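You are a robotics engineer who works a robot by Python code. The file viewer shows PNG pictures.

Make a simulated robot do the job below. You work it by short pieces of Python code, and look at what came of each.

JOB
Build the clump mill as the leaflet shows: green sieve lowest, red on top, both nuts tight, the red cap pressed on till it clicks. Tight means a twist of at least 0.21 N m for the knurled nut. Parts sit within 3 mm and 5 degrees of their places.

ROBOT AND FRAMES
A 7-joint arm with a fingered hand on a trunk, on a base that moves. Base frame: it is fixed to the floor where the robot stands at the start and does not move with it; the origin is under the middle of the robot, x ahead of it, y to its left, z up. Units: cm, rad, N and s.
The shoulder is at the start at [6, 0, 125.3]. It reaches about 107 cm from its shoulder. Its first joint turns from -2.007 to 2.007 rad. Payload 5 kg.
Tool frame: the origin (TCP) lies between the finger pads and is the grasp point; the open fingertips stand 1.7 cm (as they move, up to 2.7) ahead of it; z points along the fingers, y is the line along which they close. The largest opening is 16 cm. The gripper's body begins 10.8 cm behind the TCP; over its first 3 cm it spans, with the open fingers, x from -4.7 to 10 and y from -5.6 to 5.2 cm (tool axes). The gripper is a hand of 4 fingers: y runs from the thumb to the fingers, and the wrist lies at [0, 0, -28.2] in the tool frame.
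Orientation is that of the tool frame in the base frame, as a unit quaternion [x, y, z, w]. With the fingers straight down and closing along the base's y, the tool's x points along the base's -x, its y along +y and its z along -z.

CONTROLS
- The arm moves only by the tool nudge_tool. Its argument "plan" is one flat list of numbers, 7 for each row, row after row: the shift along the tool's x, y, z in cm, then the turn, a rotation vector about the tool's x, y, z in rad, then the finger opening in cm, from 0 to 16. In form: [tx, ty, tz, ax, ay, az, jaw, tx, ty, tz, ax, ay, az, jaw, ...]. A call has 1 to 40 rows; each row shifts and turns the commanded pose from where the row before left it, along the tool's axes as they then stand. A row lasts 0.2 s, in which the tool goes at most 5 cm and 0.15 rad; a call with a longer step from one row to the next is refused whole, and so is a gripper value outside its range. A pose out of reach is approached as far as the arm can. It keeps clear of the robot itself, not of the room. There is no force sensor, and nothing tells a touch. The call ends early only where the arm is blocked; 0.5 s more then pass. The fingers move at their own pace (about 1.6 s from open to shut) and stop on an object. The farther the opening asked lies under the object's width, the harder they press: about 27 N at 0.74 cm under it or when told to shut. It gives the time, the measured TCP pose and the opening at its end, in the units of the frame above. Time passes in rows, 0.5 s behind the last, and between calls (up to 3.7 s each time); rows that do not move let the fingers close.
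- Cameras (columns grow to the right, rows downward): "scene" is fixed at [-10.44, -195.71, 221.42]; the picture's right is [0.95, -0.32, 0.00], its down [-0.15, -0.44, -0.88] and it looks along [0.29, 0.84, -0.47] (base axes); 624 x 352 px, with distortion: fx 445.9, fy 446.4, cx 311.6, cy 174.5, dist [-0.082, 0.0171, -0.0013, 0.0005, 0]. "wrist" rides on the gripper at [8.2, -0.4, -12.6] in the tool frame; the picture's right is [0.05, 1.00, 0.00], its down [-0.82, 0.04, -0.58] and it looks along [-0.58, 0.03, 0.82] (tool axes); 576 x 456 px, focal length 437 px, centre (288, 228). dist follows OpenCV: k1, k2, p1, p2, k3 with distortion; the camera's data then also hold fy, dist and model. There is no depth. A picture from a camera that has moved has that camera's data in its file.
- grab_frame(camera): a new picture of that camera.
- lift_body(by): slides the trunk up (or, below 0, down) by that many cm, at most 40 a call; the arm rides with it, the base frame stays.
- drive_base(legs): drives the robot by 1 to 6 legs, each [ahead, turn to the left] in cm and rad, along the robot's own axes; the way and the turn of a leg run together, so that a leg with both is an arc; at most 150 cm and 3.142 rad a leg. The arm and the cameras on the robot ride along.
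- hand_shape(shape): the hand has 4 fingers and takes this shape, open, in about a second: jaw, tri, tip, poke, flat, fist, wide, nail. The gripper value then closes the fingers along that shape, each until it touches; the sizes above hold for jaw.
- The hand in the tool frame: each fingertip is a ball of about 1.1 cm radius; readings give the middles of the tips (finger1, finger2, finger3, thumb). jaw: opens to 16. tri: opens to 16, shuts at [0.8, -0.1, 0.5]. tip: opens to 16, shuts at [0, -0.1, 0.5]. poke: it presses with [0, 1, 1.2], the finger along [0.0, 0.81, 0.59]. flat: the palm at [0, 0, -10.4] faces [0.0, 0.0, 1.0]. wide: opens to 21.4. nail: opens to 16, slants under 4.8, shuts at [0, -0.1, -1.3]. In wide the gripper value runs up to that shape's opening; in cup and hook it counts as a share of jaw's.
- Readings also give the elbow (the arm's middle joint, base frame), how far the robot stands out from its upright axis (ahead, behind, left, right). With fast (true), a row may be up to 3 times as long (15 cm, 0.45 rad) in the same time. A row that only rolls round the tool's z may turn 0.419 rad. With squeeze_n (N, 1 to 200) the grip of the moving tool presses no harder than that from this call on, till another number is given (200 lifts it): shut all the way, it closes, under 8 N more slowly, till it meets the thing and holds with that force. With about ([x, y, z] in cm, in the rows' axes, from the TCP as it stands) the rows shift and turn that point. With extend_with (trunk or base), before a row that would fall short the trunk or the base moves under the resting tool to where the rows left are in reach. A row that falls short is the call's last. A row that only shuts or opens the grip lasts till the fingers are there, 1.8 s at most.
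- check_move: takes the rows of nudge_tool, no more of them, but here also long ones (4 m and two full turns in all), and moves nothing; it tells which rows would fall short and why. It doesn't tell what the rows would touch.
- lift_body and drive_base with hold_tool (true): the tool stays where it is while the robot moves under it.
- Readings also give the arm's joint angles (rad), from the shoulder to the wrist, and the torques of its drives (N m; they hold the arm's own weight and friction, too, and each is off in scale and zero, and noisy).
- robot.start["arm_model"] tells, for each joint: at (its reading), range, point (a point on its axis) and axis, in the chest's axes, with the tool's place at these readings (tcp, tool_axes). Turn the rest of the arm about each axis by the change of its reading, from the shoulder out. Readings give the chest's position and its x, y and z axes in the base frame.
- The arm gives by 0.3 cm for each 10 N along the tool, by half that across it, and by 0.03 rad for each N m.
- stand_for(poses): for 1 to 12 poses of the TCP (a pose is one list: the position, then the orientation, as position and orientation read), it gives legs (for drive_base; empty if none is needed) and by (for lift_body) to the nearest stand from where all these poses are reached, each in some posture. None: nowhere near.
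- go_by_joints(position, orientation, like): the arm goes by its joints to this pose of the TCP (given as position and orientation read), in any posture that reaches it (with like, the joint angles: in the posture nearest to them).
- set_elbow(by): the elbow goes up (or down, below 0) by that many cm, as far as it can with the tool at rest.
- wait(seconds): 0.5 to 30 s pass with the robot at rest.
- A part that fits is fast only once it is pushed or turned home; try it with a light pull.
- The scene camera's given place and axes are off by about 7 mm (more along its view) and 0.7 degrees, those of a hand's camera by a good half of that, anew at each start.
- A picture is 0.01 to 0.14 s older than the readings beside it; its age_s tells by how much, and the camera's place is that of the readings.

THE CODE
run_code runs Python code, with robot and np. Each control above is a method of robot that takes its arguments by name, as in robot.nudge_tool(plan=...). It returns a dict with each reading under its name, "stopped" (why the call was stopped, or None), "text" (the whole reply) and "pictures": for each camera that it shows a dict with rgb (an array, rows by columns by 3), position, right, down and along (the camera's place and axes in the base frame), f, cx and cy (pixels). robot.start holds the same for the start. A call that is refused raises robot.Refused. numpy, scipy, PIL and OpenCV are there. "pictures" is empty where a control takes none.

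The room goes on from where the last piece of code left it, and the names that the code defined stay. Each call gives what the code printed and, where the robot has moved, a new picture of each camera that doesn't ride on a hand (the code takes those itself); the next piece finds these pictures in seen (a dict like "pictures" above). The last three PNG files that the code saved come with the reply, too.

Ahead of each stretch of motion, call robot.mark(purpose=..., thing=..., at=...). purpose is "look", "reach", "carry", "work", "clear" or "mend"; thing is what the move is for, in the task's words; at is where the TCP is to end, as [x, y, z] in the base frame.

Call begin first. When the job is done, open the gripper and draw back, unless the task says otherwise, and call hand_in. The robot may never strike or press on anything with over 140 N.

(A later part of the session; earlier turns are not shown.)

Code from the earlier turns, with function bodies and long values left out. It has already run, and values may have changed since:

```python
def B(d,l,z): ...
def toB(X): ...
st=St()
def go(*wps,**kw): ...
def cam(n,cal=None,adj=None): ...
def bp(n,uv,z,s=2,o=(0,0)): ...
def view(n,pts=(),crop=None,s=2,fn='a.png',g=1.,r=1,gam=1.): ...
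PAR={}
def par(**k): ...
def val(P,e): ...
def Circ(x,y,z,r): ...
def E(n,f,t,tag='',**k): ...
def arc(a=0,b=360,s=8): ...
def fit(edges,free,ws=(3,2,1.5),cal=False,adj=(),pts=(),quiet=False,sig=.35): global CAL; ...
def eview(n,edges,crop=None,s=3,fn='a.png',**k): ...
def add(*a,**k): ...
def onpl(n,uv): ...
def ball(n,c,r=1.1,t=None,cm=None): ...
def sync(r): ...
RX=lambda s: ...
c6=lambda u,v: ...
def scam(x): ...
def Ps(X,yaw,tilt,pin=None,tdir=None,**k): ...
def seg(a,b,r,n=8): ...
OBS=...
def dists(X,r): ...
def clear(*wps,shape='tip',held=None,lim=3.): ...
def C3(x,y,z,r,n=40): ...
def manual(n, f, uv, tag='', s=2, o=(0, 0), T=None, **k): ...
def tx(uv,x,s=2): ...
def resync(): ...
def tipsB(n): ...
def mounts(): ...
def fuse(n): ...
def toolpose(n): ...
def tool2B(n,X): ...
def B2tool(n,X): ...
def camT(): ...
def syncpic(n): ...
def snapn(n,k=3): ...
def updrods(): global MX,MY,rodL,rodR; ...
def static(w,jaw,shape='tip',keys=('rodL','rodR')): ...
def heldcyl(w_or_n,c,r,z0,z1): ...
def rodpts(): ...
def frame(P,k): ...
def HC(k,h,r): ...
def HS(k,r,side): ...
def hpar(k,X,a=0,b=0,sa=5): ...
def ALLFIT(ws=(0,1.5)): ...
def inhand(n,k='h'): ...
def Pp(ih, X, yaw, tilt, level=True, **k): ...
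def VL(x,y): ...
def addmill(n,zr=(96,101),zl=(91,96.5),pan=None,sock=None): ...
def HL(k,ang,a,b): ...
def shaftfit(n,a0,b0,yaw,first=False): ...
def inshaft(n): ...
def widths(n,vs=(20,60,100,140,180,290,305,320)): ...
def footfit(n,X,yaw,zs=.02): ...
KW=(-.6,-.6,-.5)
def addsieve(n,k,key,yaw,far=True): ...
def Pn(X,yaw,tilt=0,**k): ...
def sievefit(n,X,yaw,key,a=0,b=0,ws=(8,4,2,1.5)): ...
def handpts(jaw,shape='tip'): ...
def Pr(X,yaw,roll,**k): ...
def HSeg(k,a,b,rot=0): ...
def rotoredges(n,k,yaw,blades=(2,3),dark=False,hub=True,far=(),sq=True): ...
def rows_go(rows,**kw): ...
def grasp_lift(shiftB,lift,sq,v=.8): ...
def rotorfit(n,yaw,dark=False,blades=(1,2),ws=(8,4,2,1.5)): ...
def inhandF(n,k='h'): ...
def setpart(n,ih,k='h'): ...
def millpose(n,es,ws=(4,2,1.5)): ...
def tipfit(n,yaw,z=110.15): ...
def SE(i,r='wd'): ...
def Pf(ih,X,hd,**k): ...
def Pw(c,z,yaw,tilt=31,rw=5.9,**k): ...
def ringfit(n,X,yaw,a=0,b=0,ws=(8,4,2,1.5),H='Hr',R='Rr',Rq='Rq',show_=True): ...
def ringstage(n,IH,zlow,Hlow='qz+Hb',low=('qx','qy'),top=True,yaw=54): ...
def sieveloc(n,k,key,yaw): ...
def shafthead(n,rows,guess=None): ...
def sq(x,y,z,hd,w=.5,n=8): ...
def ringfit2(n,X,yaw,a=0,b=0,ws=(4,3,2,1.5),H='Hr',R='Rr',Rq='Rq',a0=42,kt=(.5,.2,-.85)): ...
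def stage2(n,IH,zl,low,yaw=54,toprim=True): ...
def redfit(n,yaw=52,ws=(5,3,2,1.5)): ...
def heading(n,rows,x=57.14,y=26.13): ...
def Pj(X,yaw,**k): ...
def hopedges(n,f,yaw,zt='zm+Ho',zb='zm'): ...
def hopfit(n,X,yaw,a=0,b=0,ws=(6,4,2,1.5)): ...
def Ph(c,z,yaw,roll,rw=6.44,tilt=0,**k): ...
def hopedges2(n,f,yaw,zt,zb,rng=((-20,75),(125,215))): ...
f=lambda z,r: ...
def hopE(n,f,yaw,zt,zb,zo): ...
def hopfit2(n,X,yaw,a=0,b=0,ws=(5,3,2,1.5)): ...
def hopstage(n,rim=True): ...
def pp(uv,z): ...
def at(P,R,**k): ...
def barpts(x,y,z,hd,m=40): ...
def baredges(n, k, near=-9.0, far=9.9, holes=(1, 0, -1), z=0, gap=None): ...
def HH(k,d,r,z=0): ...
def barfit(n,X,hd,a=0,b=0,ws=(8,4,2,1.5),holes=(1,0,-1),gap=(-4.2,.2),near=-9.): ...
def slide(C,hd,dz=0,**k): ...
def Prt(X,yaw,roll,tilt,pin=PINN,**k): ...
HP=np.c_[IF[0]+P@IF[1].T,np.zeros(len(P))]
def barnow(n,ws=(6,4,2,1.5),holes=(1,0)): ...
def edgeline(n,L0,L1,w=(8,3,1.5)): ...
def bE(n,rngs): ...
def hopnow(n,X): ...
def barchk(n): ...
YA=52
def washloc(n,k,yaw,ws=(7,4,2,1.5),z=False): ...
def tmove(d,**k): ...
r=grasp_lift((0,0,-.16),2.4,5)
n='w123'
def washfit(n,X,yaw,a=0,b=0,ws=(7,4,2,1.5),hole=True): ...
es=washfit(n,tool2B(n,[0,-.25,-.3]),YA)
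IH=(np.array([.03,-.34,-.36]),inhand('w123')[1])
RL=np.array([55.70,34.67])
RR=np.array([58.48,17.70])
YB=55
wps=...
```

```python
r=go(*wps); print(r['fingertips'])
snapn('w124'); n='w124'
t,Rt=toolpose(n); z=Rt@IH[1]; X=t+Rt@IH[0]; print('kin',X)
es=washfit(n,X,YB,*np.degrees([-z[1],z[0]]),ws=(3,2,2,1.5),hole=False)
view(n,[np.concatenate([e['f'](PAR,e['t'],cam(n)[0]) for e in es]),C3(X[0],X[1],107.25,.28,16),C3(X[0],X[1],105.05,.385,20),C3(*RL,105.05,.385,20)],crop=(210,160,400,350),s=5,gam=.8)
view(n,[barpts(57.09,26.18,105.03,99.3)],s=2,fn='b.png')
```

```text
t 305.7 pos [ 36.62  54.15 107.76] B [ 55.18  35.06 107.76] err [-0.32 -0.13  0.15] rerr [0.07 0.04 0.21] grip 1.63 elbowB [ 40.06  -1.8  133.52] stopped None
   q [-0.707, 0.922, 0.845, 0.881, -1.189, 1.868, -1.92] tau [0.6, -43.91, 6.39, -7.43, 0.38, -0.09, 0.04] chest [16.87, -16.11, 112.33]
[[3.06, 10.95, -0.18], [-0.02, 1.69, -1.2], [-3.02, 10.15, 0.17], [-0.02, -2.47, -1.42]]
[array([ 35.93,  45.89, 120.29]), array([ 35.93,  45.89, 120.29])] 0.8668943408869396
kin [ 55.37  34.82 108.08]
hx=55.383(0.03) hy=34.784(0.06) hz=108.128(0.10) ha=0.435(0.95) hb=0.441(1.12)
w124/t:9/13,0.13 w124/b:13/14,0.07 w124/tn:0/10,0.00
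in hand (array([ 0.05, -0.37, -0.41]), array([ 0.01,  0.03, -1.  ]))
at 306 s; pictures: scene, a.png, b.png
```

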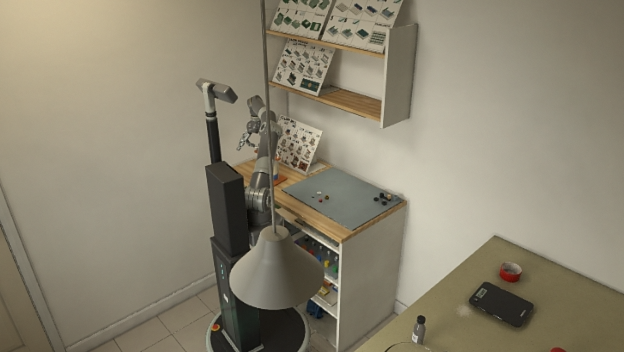

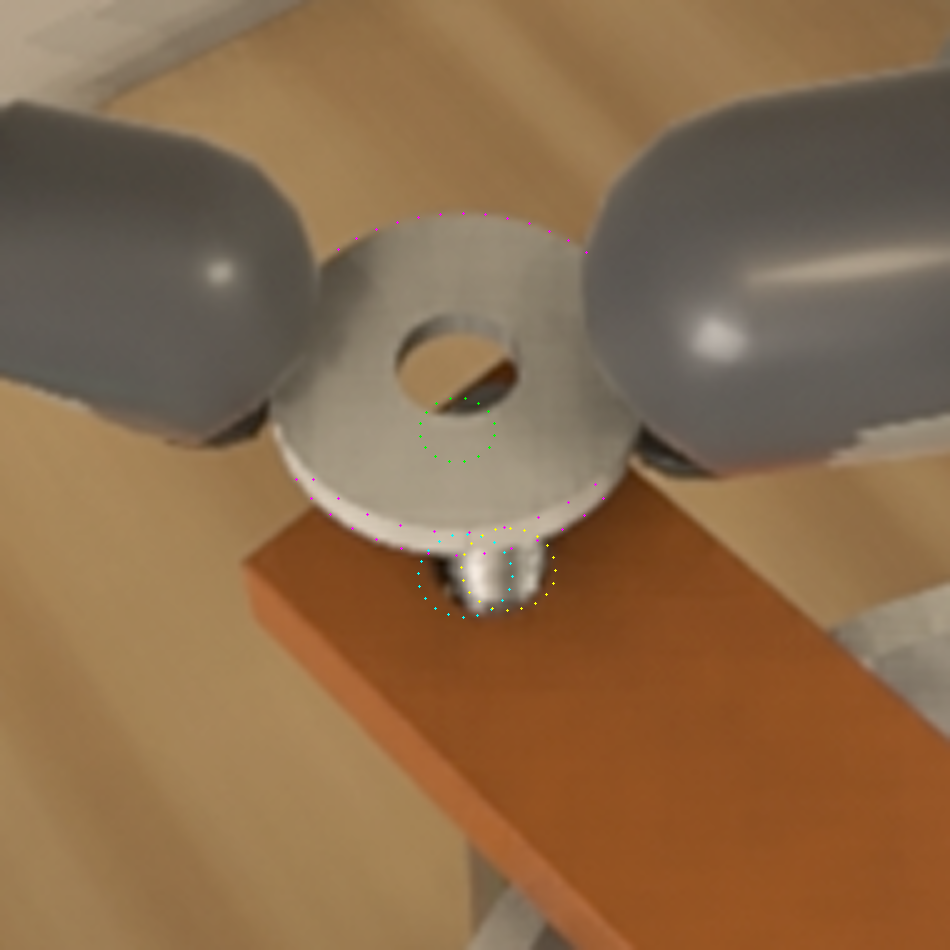

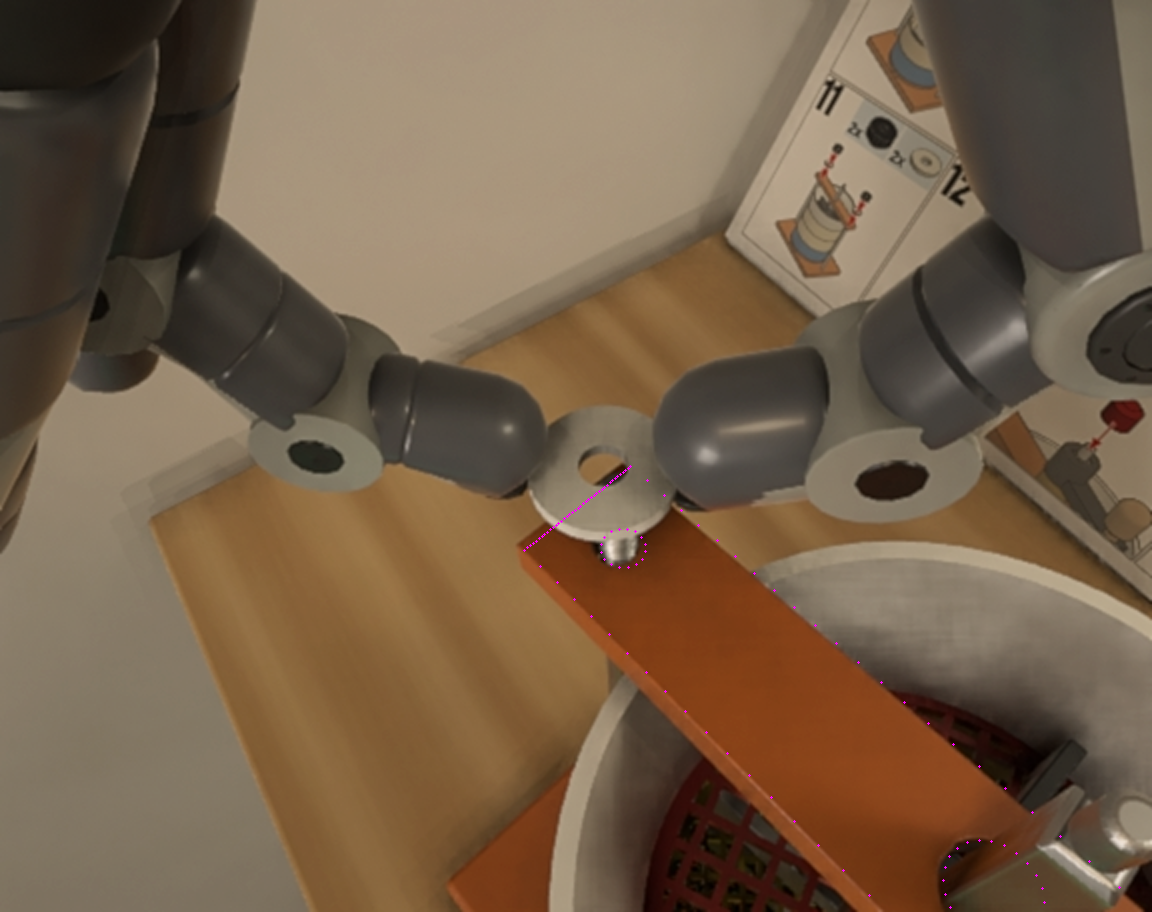

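```python
o=(210,160)
print(bp(n,[(496,574)],105.05,5,o),bp(n,[(496,615)],105.05,5,o),bp(n,[(490,383)],107.22,5,o),X)
par(Ex=(57.0,.3),Ey=(26.2,.3),Ez=(105.03,.1),Ea=(0,.1),Eb=(0,.1),Ew=(99.3,.2))
T=np.linspace(0,1,16)
eb=[E(n,HSeg('E',(2,'aw',0),(9,'aw',0)),T,'l',key=None,thr=1.2),E(n,HSeg('E',(7,'-aw',0),(1,'-aw',0)),T,'r'),E(n,HSeg('E',(2,'aw',-.8),(6.3,'aw',-.8)),T,'lb'),E(n,HSeg('E',('al',1.4,0),('al',.7,0)),T[::3],'end'),E(n,HH('E',0,'rac'),arc(100,200,12),'h0')]
fit(eb,'Ex Ey Ez Ew',ws=(4,2,1.5)); h=np.radians(PAR['Ew']); print(PAR['Ex']+8.61*np.cos(h),PAR['Ey']+8.61*np.sin(h))
eview(n,eb,crop=(240,220,576,456),s=3)
```

```text
[ 55.59  34.68 105.05] [ 55.38  34.37 105.05] [ 55.81  35.04 107.22] [ 55.37  34.82 108.08]
Ex=56.909(0.01) Ey=26.228(0.01) Ez=105.302(0.01) Ew=99.402(0.08)
w124/l:9/16,0.47 w124/r:16/16,0.14 w124/lb:16/16,0.22 w124/end:6/6,0.04 w124/h0:6/9,0.18
55.50263289114654 34.72199513068705
at 306 s; pictures: a.png
```

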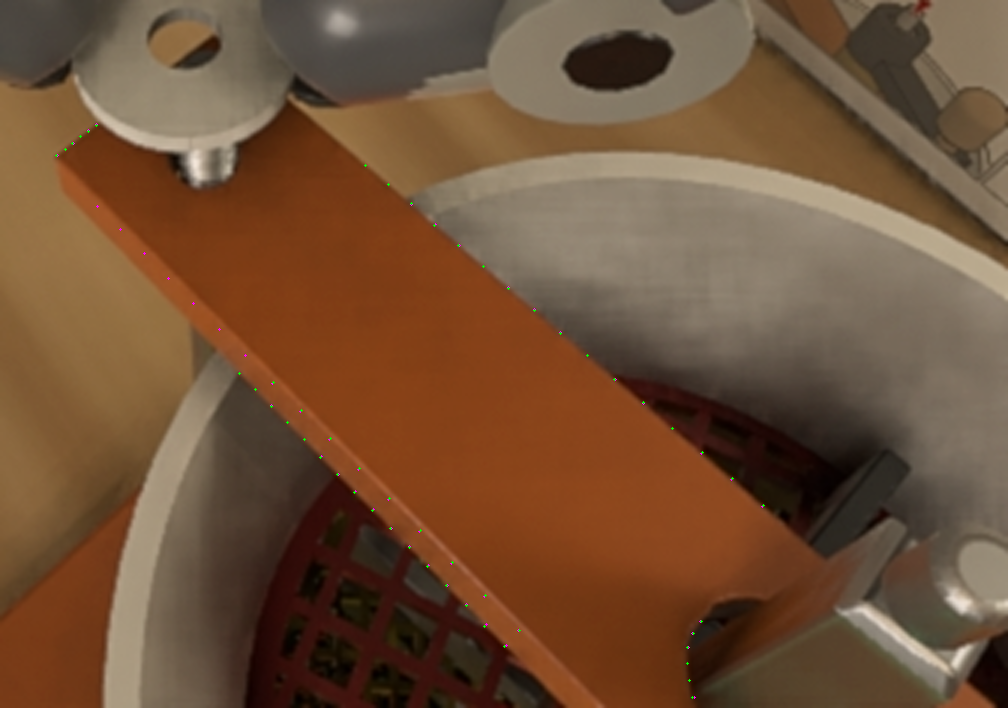

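```python
r=go(dict(p=st.p+B(.19,-.10,-.3),n=1.5))
snapn('w125'); n='w125'
X=tool2B(n,IH[0]); print('kin',X)
view(n,[C3(X[0],X[1],107.25,.28,16),C3(X[0],X[1],107.4,.28,16),C3(X[0],X[1],105.25,.385,20)],crop=(250,200,350,300),s=10,gam=.8)
```

```text
t 306.3 pos [ 36.94  54.18 107.41] B [ 55.48  34.96 107.41] err [-0.22 -0.08  0.1 ] rerr [0.07 0.04 0.21] grip 1.63 elbowB [ 40.4   -1.94 133.59] stopped None
   q [-0.698, 0.923, 0.846, 0.888, -1.185, 1.857, -1.918] tau [0.25, -43.55, 6.64, -7.39, 0.39, 0.0, -0.07] chest [16.89, -16.1, 112.33]
[array([ 36.4 ,  45.88, 120.09]), array([ 36.4 ,  45.88, 120.09])] 12.303192515432098
kin [ 55.73  34.68 107.81]
at 306 s; pictures: scene, a.png
```

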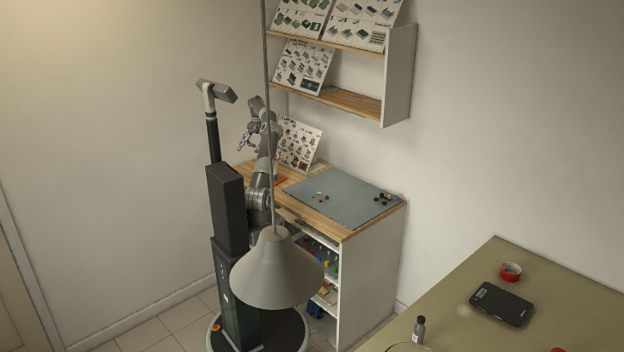

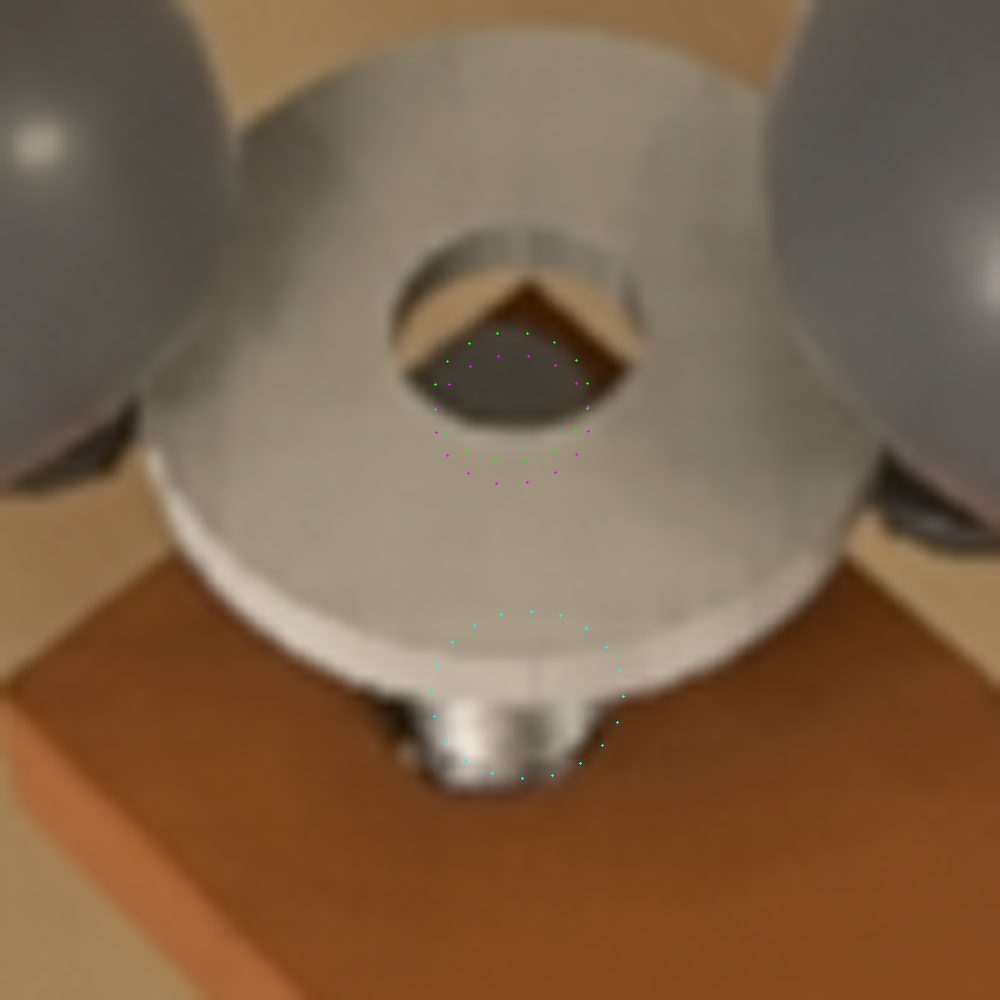

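```python
r=go(dict(p=st.p+B(-.04,.03,-.95),v=.22))
snapn('w126'); n='w126'
X=tool2B(n,IH[0]); print('kin',X,r['fingertips'])
view(n,[C3(X[0],X[1],X[2],'Rwa',40)],crop=(230,180,370,320),s=7,gam=.8)
```

```text
t 307.6 pos [ 37.04  54.08 106.44] B [ 55.53  34.82 106.44] err [-0.07 -0.2   0.08] rerr [0.07 0.04 0.21] grip 1.63 elbowB [ 40.61  -1.73 133.2 ] stopped None
   q [-0.693, 0.93, 0.848, 0.908, -1.178, 1.831, -1.899] tau [0.45, -43.95, 6.93, -7.34, 0.36, -0.05, 0.0] chest [16.88, -16.1, 112.33]
[array([ 36.33,  45.93, 118.9 ]), array([ 36.33,  45.93, 118.9 ])] 3.3658143477907734
kin [ 55.74  34.65 106.72] [[3.06, 10.95, -0.18], [-0.02, 1.69, -1.2], [-3.02, 10.15, 0.17], [-0.02, -2.47, -1.42]]
at 308 s; pictures: scene, a.png
```

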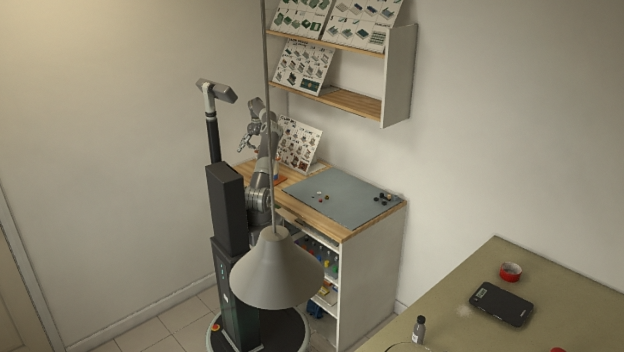

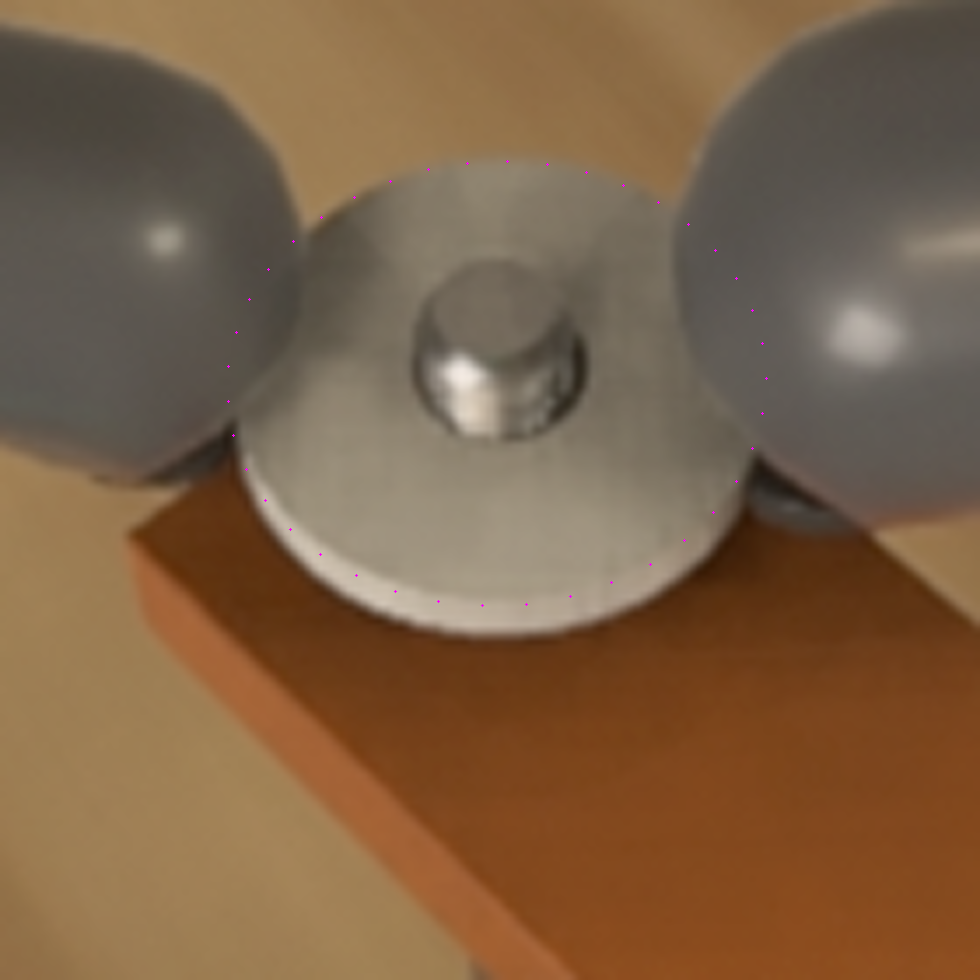

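```python
r=go(dict(p=st.p+B(0,0,-1.05),v=.4))
robot.mark(purpose='clear',thing='first white washer',at=[float(x) for x in st.p+[0,0,7]])
r=go(dict(jaw=3.3,n=1),dict(n=1))
snapn('w127'); n='w127'
par(zwa=(105.5,.3),f1x=(55.7,1),f1y=(34.65,1))
es=[E(n,Circ('f1x','f1y','zwa','Rwa'),np.r_[arc(YB-100,YB-25,10),arc(YB+25,YB+100,10)],'t',key=KW),E(n,Circ('f1x','f1y','zwa-Hwa','Rwa'),arc(YB+125,YB+235,10),'b',key=KW)]
fit(es,'f1x f1y zwa',ws=(6,3,1.5)); eview(n,es,crop=(210,160,400,330),s=5,gam=.8)
```

```text
t 308.5 pos [ 36.97  54.12 105.39] B [ 55.48  34.89 105.39] err [-0.14 -0.16  0.08] rerr [0.07 0.04 0.21] grip 1.63 elbowB [ 40.83  -1.97 133.16] stopped None
   q [-0.686, 0.935, 0.852, 0.93, -1.171, 1.801, -1.878] tau [0.35, -44.62, 7.02, -7.49, 0.35, -0.08, 0.03] chest [16.89, -16.09, 112.33]
t 310.2 pos [ 36.89  54.03 105.44] B [ 55.37  34.84 105.44] err [-0.22 -0.25  0.13] rerr [0.23 0.03 0.21] grip 3.29 elbowB [ 40.83  -1.97 133.16] stopped None
   q [-0.686, 0.935, 0.852, 0.93, -1.171, 1.801, -1.878] tau [-0.2, -43.8, 6.79, -7.61, 0.35, 0.03, 0.01] chest [16.88, -16.1, 112.33]
[array([ 36.42,  45.88, 118.11]), array([ 36.42,  45.88, 118.11])] 1.777025209145549
f1x=55.695(0.01) f1y=34.575(0.02) zwa=105.629(0.03)
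w127/t:12/16,0.13 w127/b:12/12,0.07
at 310 s; pictures: scene, a.png
```

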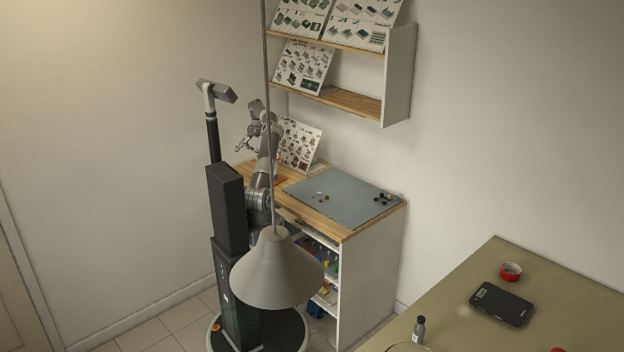

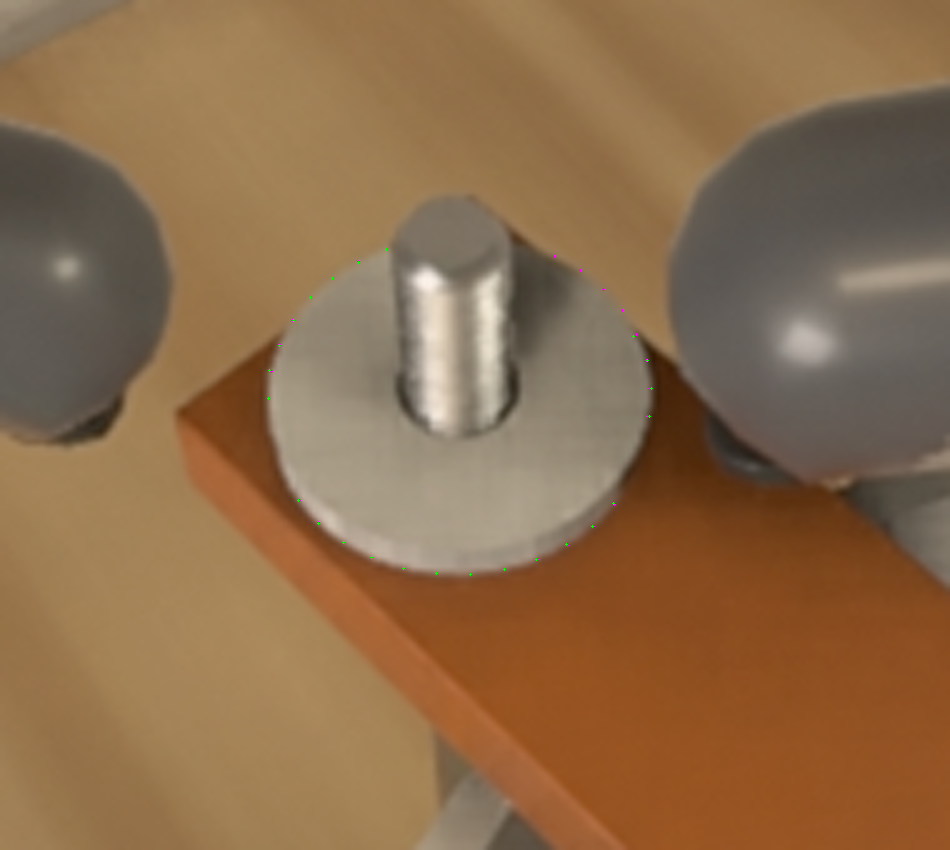

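```python
c=toB(st.p); W2=(66.55,-10.45); YA=54
wps=[dict(p=B(c[0],c[1],110),v=2.4,blend=.5),Pr((56,32,113),YA,3,v=3),Pr((60.5,8,112),YA,3,v=4.3),Pr((W2[0]-.3,W2[1]+.5,98),YA,3,v=4.3,jaw=3.6),Pr((W2[0]+.1,W2[1],91.4),YA,3,v=2.5)]
clear(*wps,shape='nail'); print(static(Pr((*W2,89.68),YA,3),3.7,'nail',keys=('cap','spacer','wa1')),static(Pr((*W2,89.68),YA,3),2,'nailheld',keys=('cap','spacer','wa1')))
robot.mark(purpose='reach',thing='second white washer',at=[float(x) for x in Pr((*W2,89.68),YA,3)['p']])
r=go(*wps)
snapn('w128'); n='w128'
es=washloc(n,'v2',YA); eview(n,es,s=2)
```

```text
18 rows, reach 75.0 {'rodL': (1.8, 0), 'wa1': (2.6, 17), 'wa2': (1.7, 17), 'mat': (2.8, 17)} every row is in reach

{'cap': 6.59, 'spacer': 2.79, 'wa1': 1.58} {'cap': 6.33, 'spacer': 2.84, 'wa1': 1.77}
t 314.5 pos [65.14 16.99 91.3 ] B [ 66.51 -10.39  91.3 ] err [ 0.05 -0.05 -0.11] rerr [0.1  0.17 0.23] grip 3.43 elbowB [ 40.74 -31.87 139.55] stopped None
   q [0.354, 0.716, 0.892, 1.813, -0.918, 1.126, -2.136] tau [0.23, -32.11, 7.62, -6.55, 0.36, -0.03, -0.04] chest [16.89, -16.12, 112.23]
[array([ 64.59,   8.72, 103.84]), array([ 64.59,   8.72, 103.84])] 0.800436058317089
v2x=66.681(0.00) v2y=-10.553(0.00)
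w128/t:14/14,0.07 w128/b:11/12,0.05 w128/h:9/9,0.05
in tool [ 0.06 -0.27  1.33]
at 314 s; pictures: scene, a.png
```

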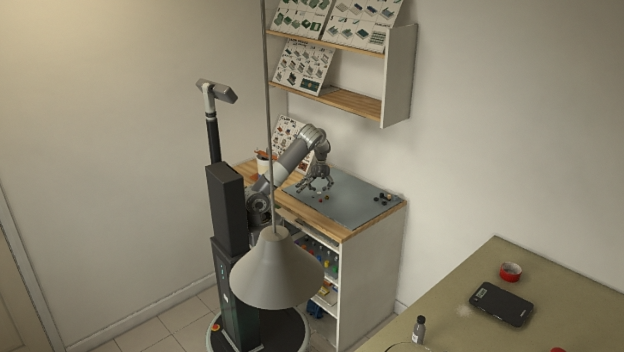

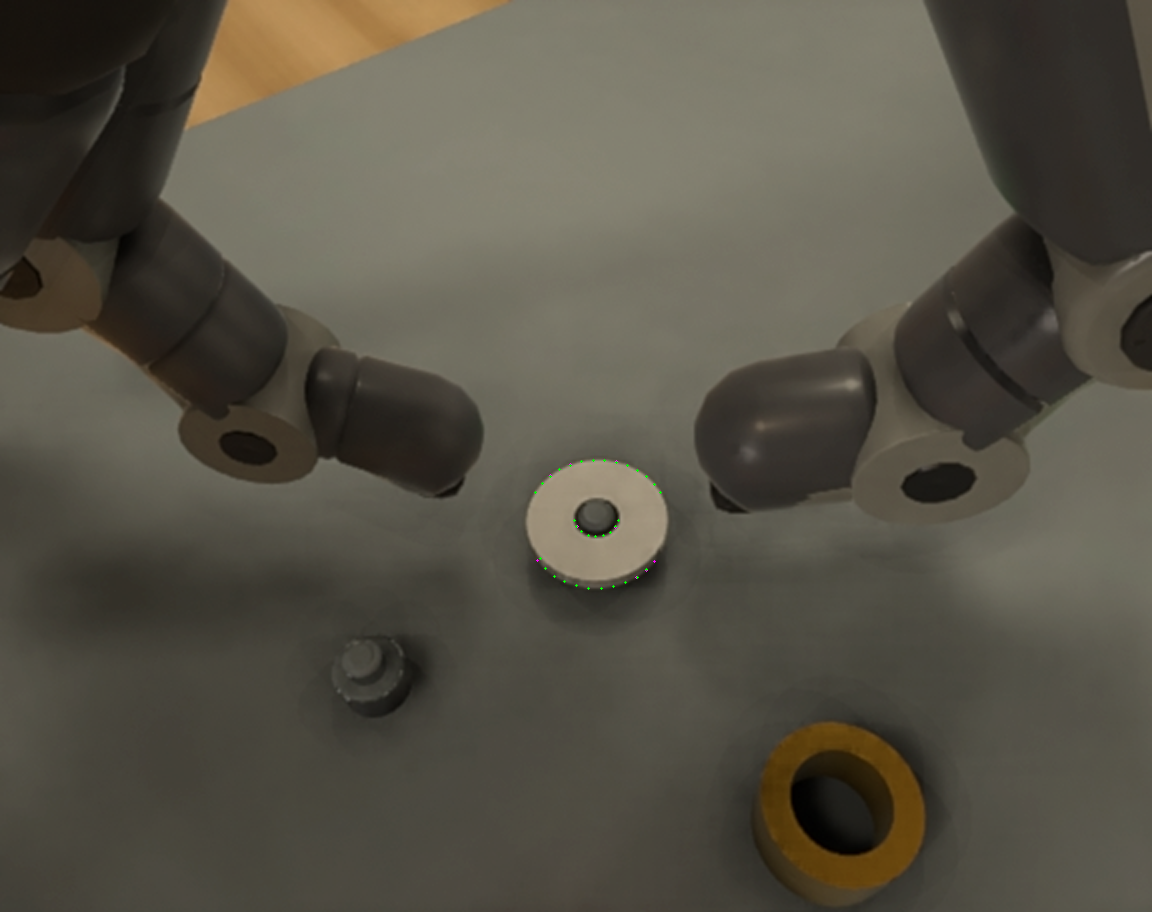

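```python
r=go(tmove([.06,-.02,1.68],v=.7))
snapn('w129'); n='w129'
es=washloc(n,'v2',YA,ws=(5,3,1.5)); eview(n,es,crop=(200,160,400,300),s=5,gam=.7)
es=washloc(n,'v2',YA,ws=(2,1.5),z=True)
```

```text
t 315.6 pos [65.05 16.97 89.72] B [ 66.42 -10.38  89.72] err [ 0.04 -0.02 -0.01] rerr [0.1  0.17 0.23] grip 3.43 elbowB [ 41.53 -32.07 138.96] stopped None
   q [0.353, 0.747, 0.888, 1.822, -0.948, 1.098, -2.103] tau [0.69, -32.27, 7.91, -6.4, 0.38, -0.07, 0.0] chest [16.88, -16.14, 112.3]
[array([ 64.44,   8.63, 102.37]), array([ 64.44,   8.63, 102.37])] 2.674796438434048
v2x=66.598(0.00) v2y=-10.423(0.00)
w129/t:14/14,0.10 w129/b:12/12,0.09 w129/h:9/9,0.03
in tool [-0.08 -0.16 -0.19]
v2x=66.596(0.01) v2y=-10.426(0.02) zwa=89.985(0.03)
w129/t:14/14,0.08 w129/b:12/12,0.10 w129/h:9/9,0.03
in tool [-0.08 -0.16 -0.2 ]
at 316 s; pictures: scene, a.png
```

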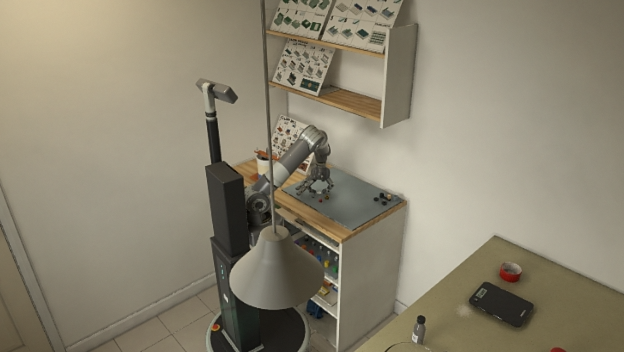

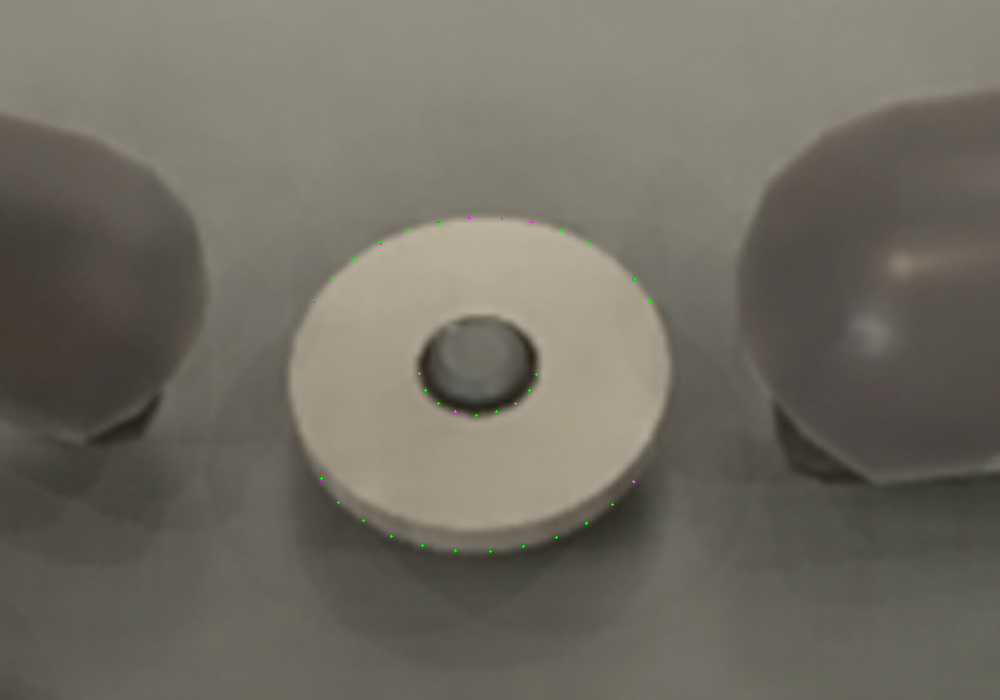

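```python
robot.mark(purpose="reach",thing="second washer",at=[float(x) for x in st.p])
r=grasp_lift((0.0,0.1,-.16),2.4,5)
snapn('w130')
es=washfit('w130',tool2B('w130',[0,-.25,-.3]),YA)
view('w130',[],crop=(170,110,410,330),s=4,fn='a.png')
eview('w130',es,crop=(170,110,410,330),s=4,fn='b.png') if False else None
```

```text
t 317.9 pos [64.98 17.1  92.01] B [ 66.41 -10.23  92.01] err [0.01 0.02 0.04] rerr [0.1  0.17 0.23] grip 1.65 elbowB [ 40.38 -32.   140.04] stopped None
   q [0.367, 0.71, 0.911, 1.813, -0.925, 1.141, -2.136] tau [-0.69, -30.68, 7.18, -6.77, 0.19, 0.14, -0.04] chest [16.9, -16.12, 112.29]
[[2.97, 10.28, 0.02], [-0.04, 1.69, -1.2], [-3.01, 10.32, 0.05], [-0.05, -2.36, -1.33]]
[array([ 64.35,   8.93, 104.35]), array([ 64.35,   8.93, 104.35])] 2.9645886634990255
hx=66.698(0.02) hy=-10.390(0.03) hz=92.272(0.06) ha=1.245(0.53) hb=1.398(0.53)
w130/t:13/13,0.08 w130/b:13/14,0.12 w130/tn:9/10,0.09 w130/h:18/18,0.39
in hand (array([ 0.02, -0.34, -0.36]), array([ 0.  ,  0.02, -1.  ]))
at 318 s; pictures: scene, a.png
```

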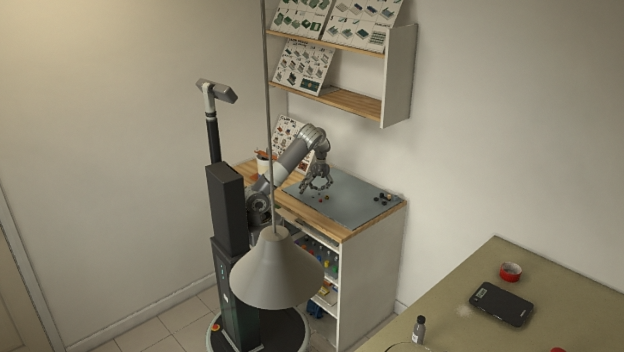

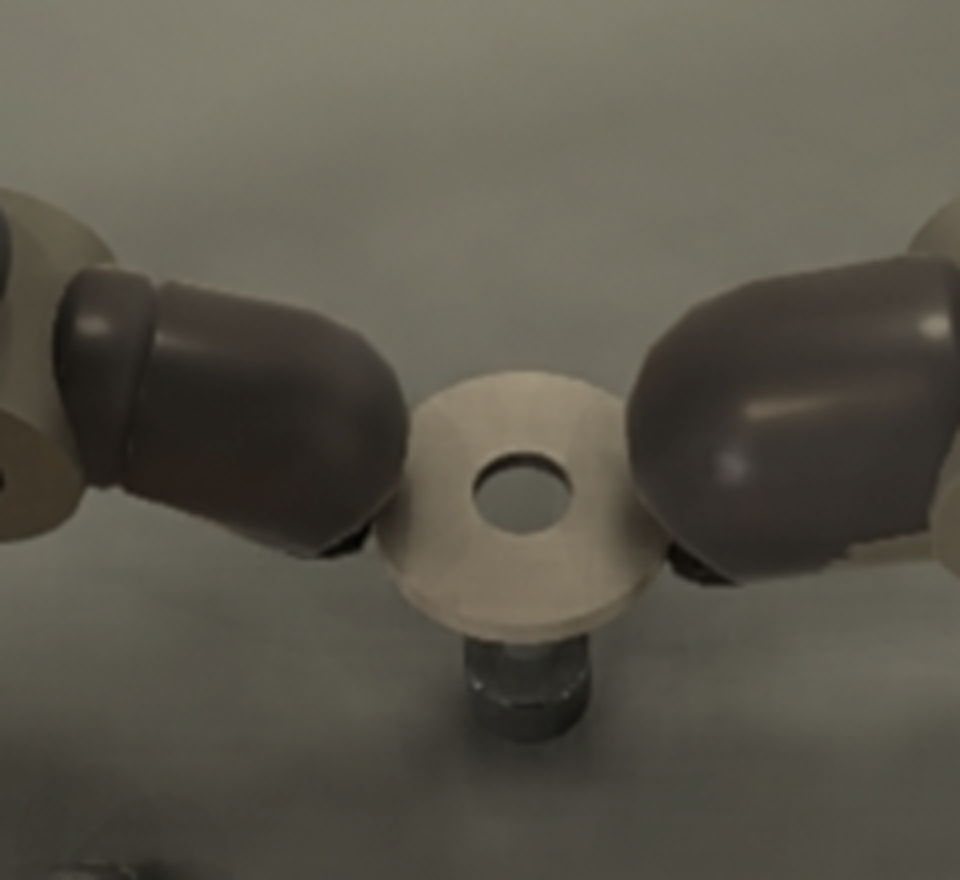

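```python
IH=(np.array([.02,-.34,-.36]),inhand('w130')[1]); YB=55
print(RR,RL,IH)
W=[Pp(IH,[66.0,-8,100],YB,0),Pp(IH,[61,8,109.5],YB,0),Pp(IH,[RR[0]+.1,RR[1]+.15,109.3],YB,0),Pp(IH,[RR[0]+.1,RR[1]+.15,107.95],YB,0,v=.6)]
clear(*W,shape='nailheld',held=HP)
print(static(Pp(IH,[RR[0]+.1,RR[1]+.15,105.7],YB,0),3.3,'nail',('rodR','shaft','pan')))
```

```text
[58.48 17.7 ] [55.7  34.67] (array([ 0.02, -0.34, -0.36]), array([ 0.  ,  0.02, -1.  ]))
12 rows, reach 64.2 {'rodR': (1.2, 11), 'shaft': (2.4, 11), 'pan': (2.2, 11), 'held-rodR': (1.6, 11)} every row is in reach

{'rodR': 0.99, 'shaft': 2.58, 'pan': 1.31}
at 318 s; pictures: scene
```

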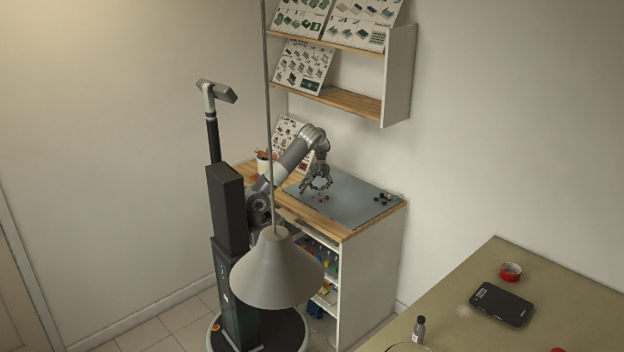

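```python
robot.mark(purpose="carry",thing="second washer onto the right rod",at=[float(x) for x in Pp(IH,[RR[0]+.1,RR[1]+.15,105.7],YB,0)['p']])
r=go(*W)
snapn('w131')
es=washfit('w131',tool2B('w131',IH[0]),YB)
view('w131',[C3(RR[0],RR[1],107.3,.385) if False else np.array([[RR[0]+.385*np.cos(a),RR[1]+.385*np.sin(a),107.3] for a in np.linspace(0,6.28,14)])],crop=(200,150,380,330),s=5,fn='a.png',gam=.7)
view('w131',[],s=2,fn='b.png',gam=.7)
```

```text
t 320.7 pos [ 46.18  39.6  107.72] B [ 58.14  17.9  107.72] err [-0.09 -0.22  0.12] rerr [ 0.27 -0.41  0.21] grip 1.66 elbowB [ 39.48 -16.26 142.28] stopped None
   q [-0.215, 0.637, 0.97, 1.456, -0.977, 1.573, -1.895] tau [0.51, -32.87, 7.16, -8.08, 0.3, -0.15, -0.02] chest [16.89, -16.11, 112.28]
[array([ 45.32,  31.29, 120.27]), array([ 45.32,  31.29, 120.27])] 1.8238126421377518
hx=58.331(0.02) hy=17.532(0.04) hz=108.310(0.06) ha=-0.518(0.63) hb=0.459(0.65)
w131/t:11/13,0.22 w131/b:13/14,0.08 w131/tn:1/10,0.36 w131/h:17/18,0.21
in hand (array([ 0.16, -0.36, -0.58]), array([-0.02,  0.02, -1.  ]))
at 321 s; pictures: scene, a.png, b.png
```

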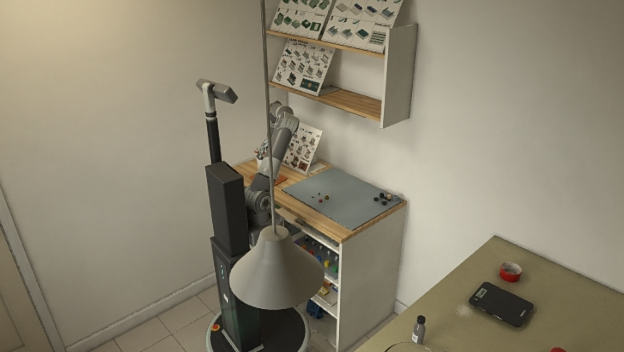

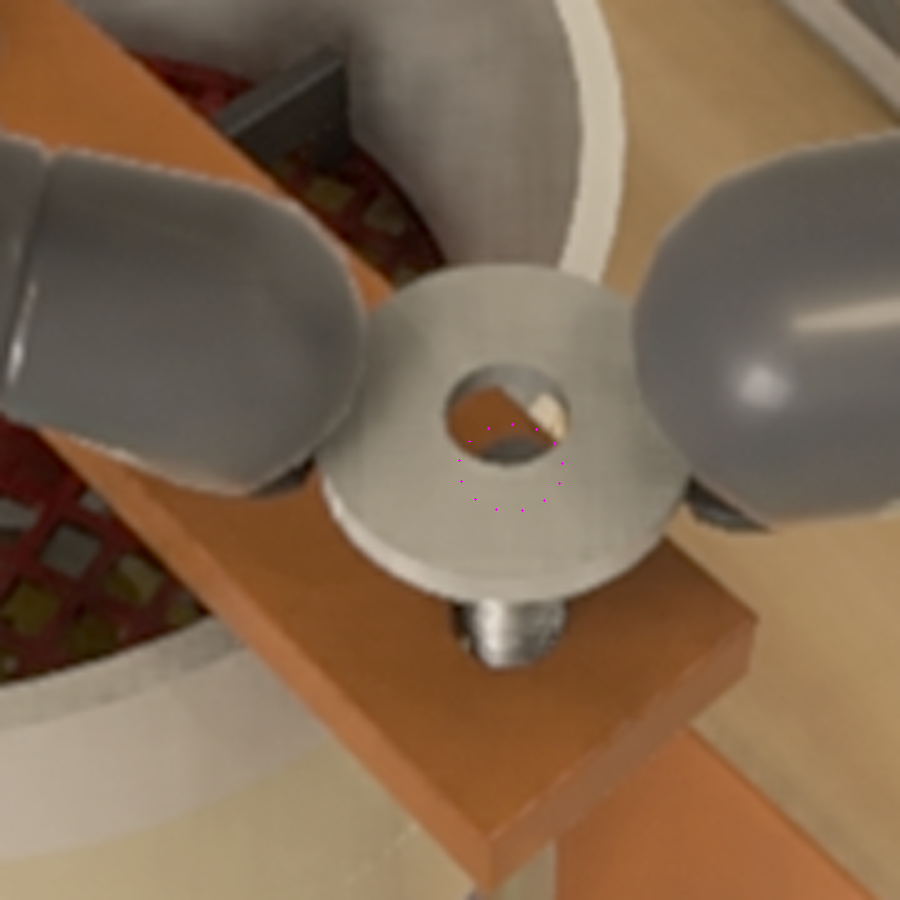

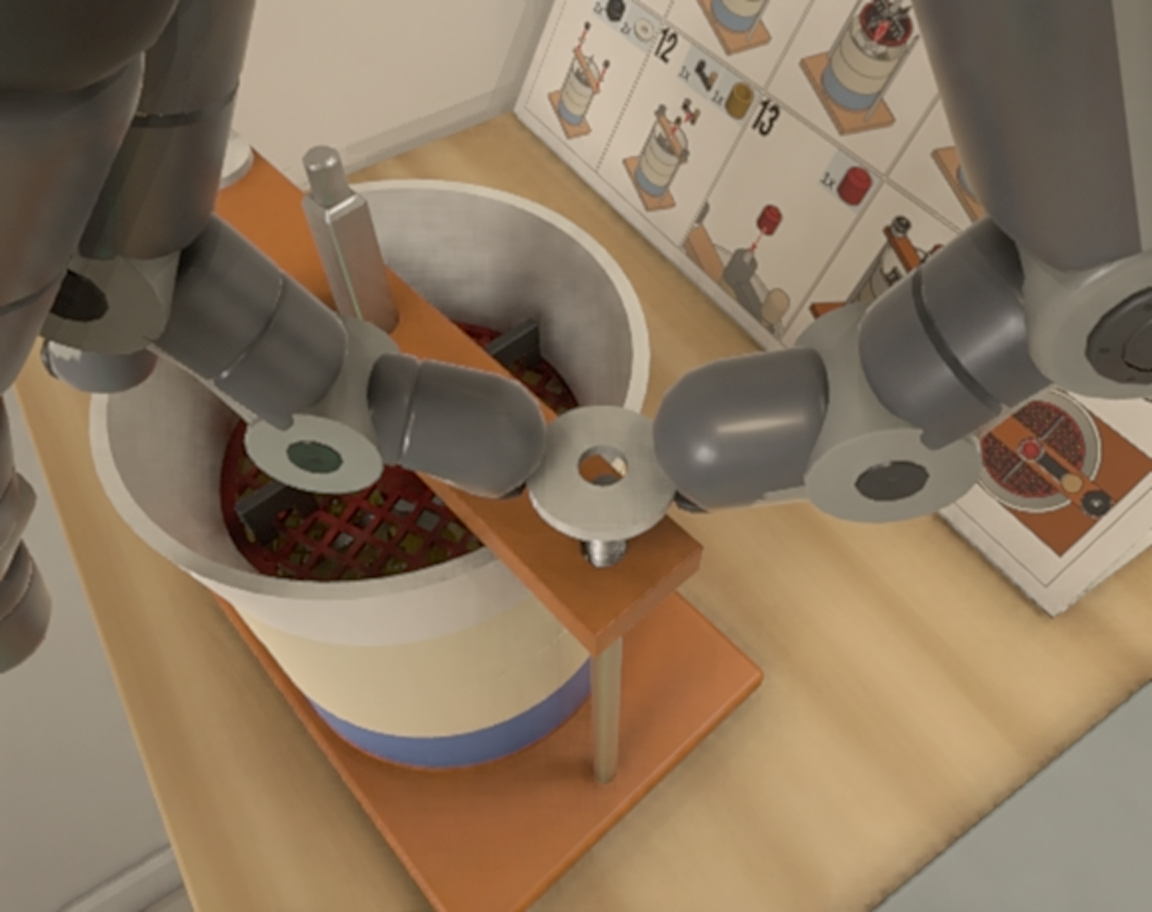

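```python
n='w131'
print('washer',tool2B(n,IH[0]))
for z in (105.0,105.2,105.4): print(z,'rod base front',bp(n,[(512,668)],z,5,(200,150)))
for z in (107.1,107.3,107.5): print(z,'rod tip back',bp(n,[(512,437)],z,5,(200,150)))
print(bp(n,[(508,415)],tool2B(n,IH[0])[2],5,(200,150)))
def cr(x,y,z,r,k=24): return np.array([[x+r*np.cos(a),y+r*np.sin(a),z] for a in np.linspace(0,2*np.pi,k,endpoint=False)])
w=tool2B(n,IH[0])
view(n,[cr(*RR,107.3,.3),cr(*RR,105.2,.385),cr(*w,PAR['rwa']),cr(*w,PAR['Rwa'],40)],crop=(250,190,350,300),s=9,fn='a.png',gam=.7,r=2)
print(PAR['rwa'],PAR['Rwa'],PAR['Hwa'])
```

```text
washer [ 58.4   17.66 108.09]
105.0 rod base front [ 58.25  17.33 105.  ]
105.2 rod base front [ 58.19  17.24 105.2 ]
105.4 rod base front [ 58.14  17.15 105.4 ]
107.1 rod tip back [ 58.71  18.03 107.1 ]
107.3 rod tip back [ 58.64  17.92 107.3 ]
107.5 rod tip back [ 58.56  17.8  107.5 ]
[ 58.42  17.64 108.09]
0.42583320634833177 1.3570159562381143 0.3070271653144647
at 321 s; pictures: a.png
```

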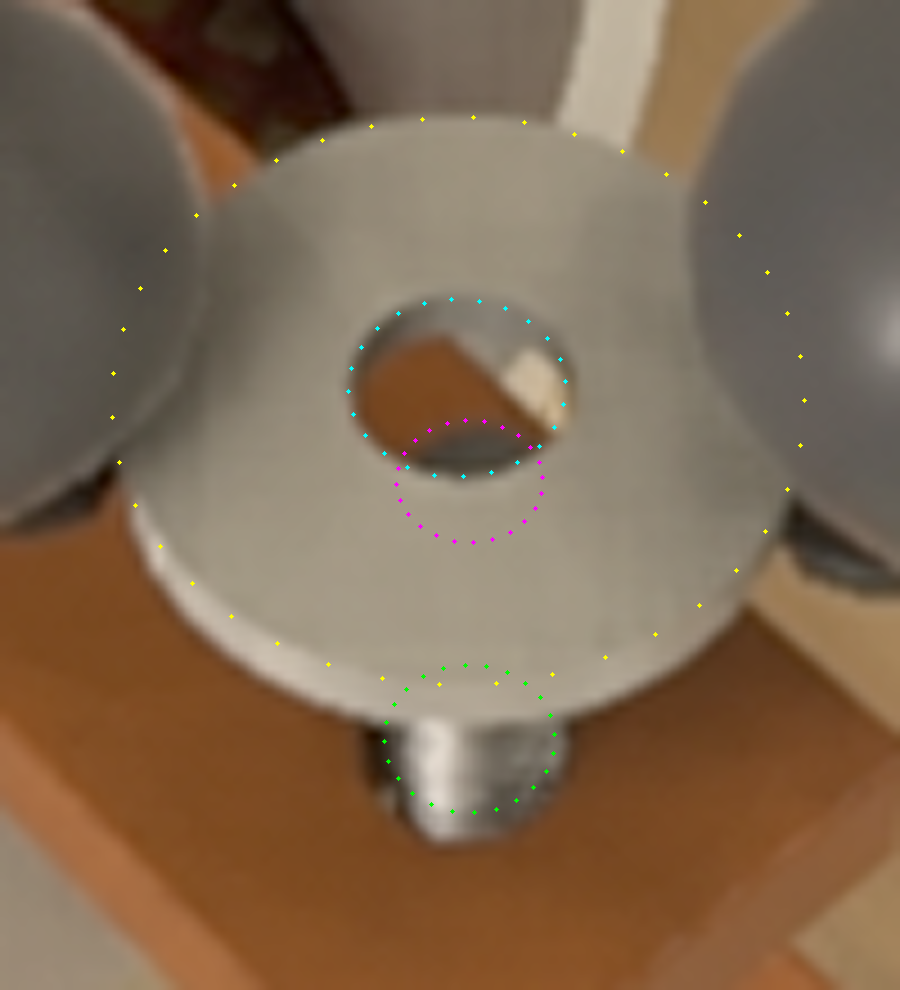

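```python
r=go(dict(p=st.p+B(.06,.01,-.4),v=.25))
snapn('w132'); n='w132'; w=tool2B(n,IH[0]); print(w)
view(n,[cr(*RR,107.3,.3),cr(*RR,105.2,.385),cr(*w,PAR['rwa']),cr(*w,PAR['Rwa'],40)],crop=(250,190,350,300),s=9,fn='a.png',gam=.7,r=2)
```

```text
t 321.3 pos [ 46.24  39.59 107.34] B [ 58.19  17.87 107.34] err [-0.08 -0.26  0.14] rerr [ 0.27 -0.41  0.21] grip 1.66 elbowB [ 39.3  -16.61 141.82] stopped None
   q [-0.215, 0.641, 0.969, 1.461, -0.977, 1.562, -1.89] tau [0.5, -32.48, 6.59, -8.01, 0.21, -0.13, -0.01] chest [16.89, -16.11, 112.28]
[array([ 45.31,  31.4 , 119.77]), array([ 45.31,  31.4 , 119.77])] 3.815076246751137
[ 58.46  17.68 107.65]
at 321 s; pictures: scene, a.png
```

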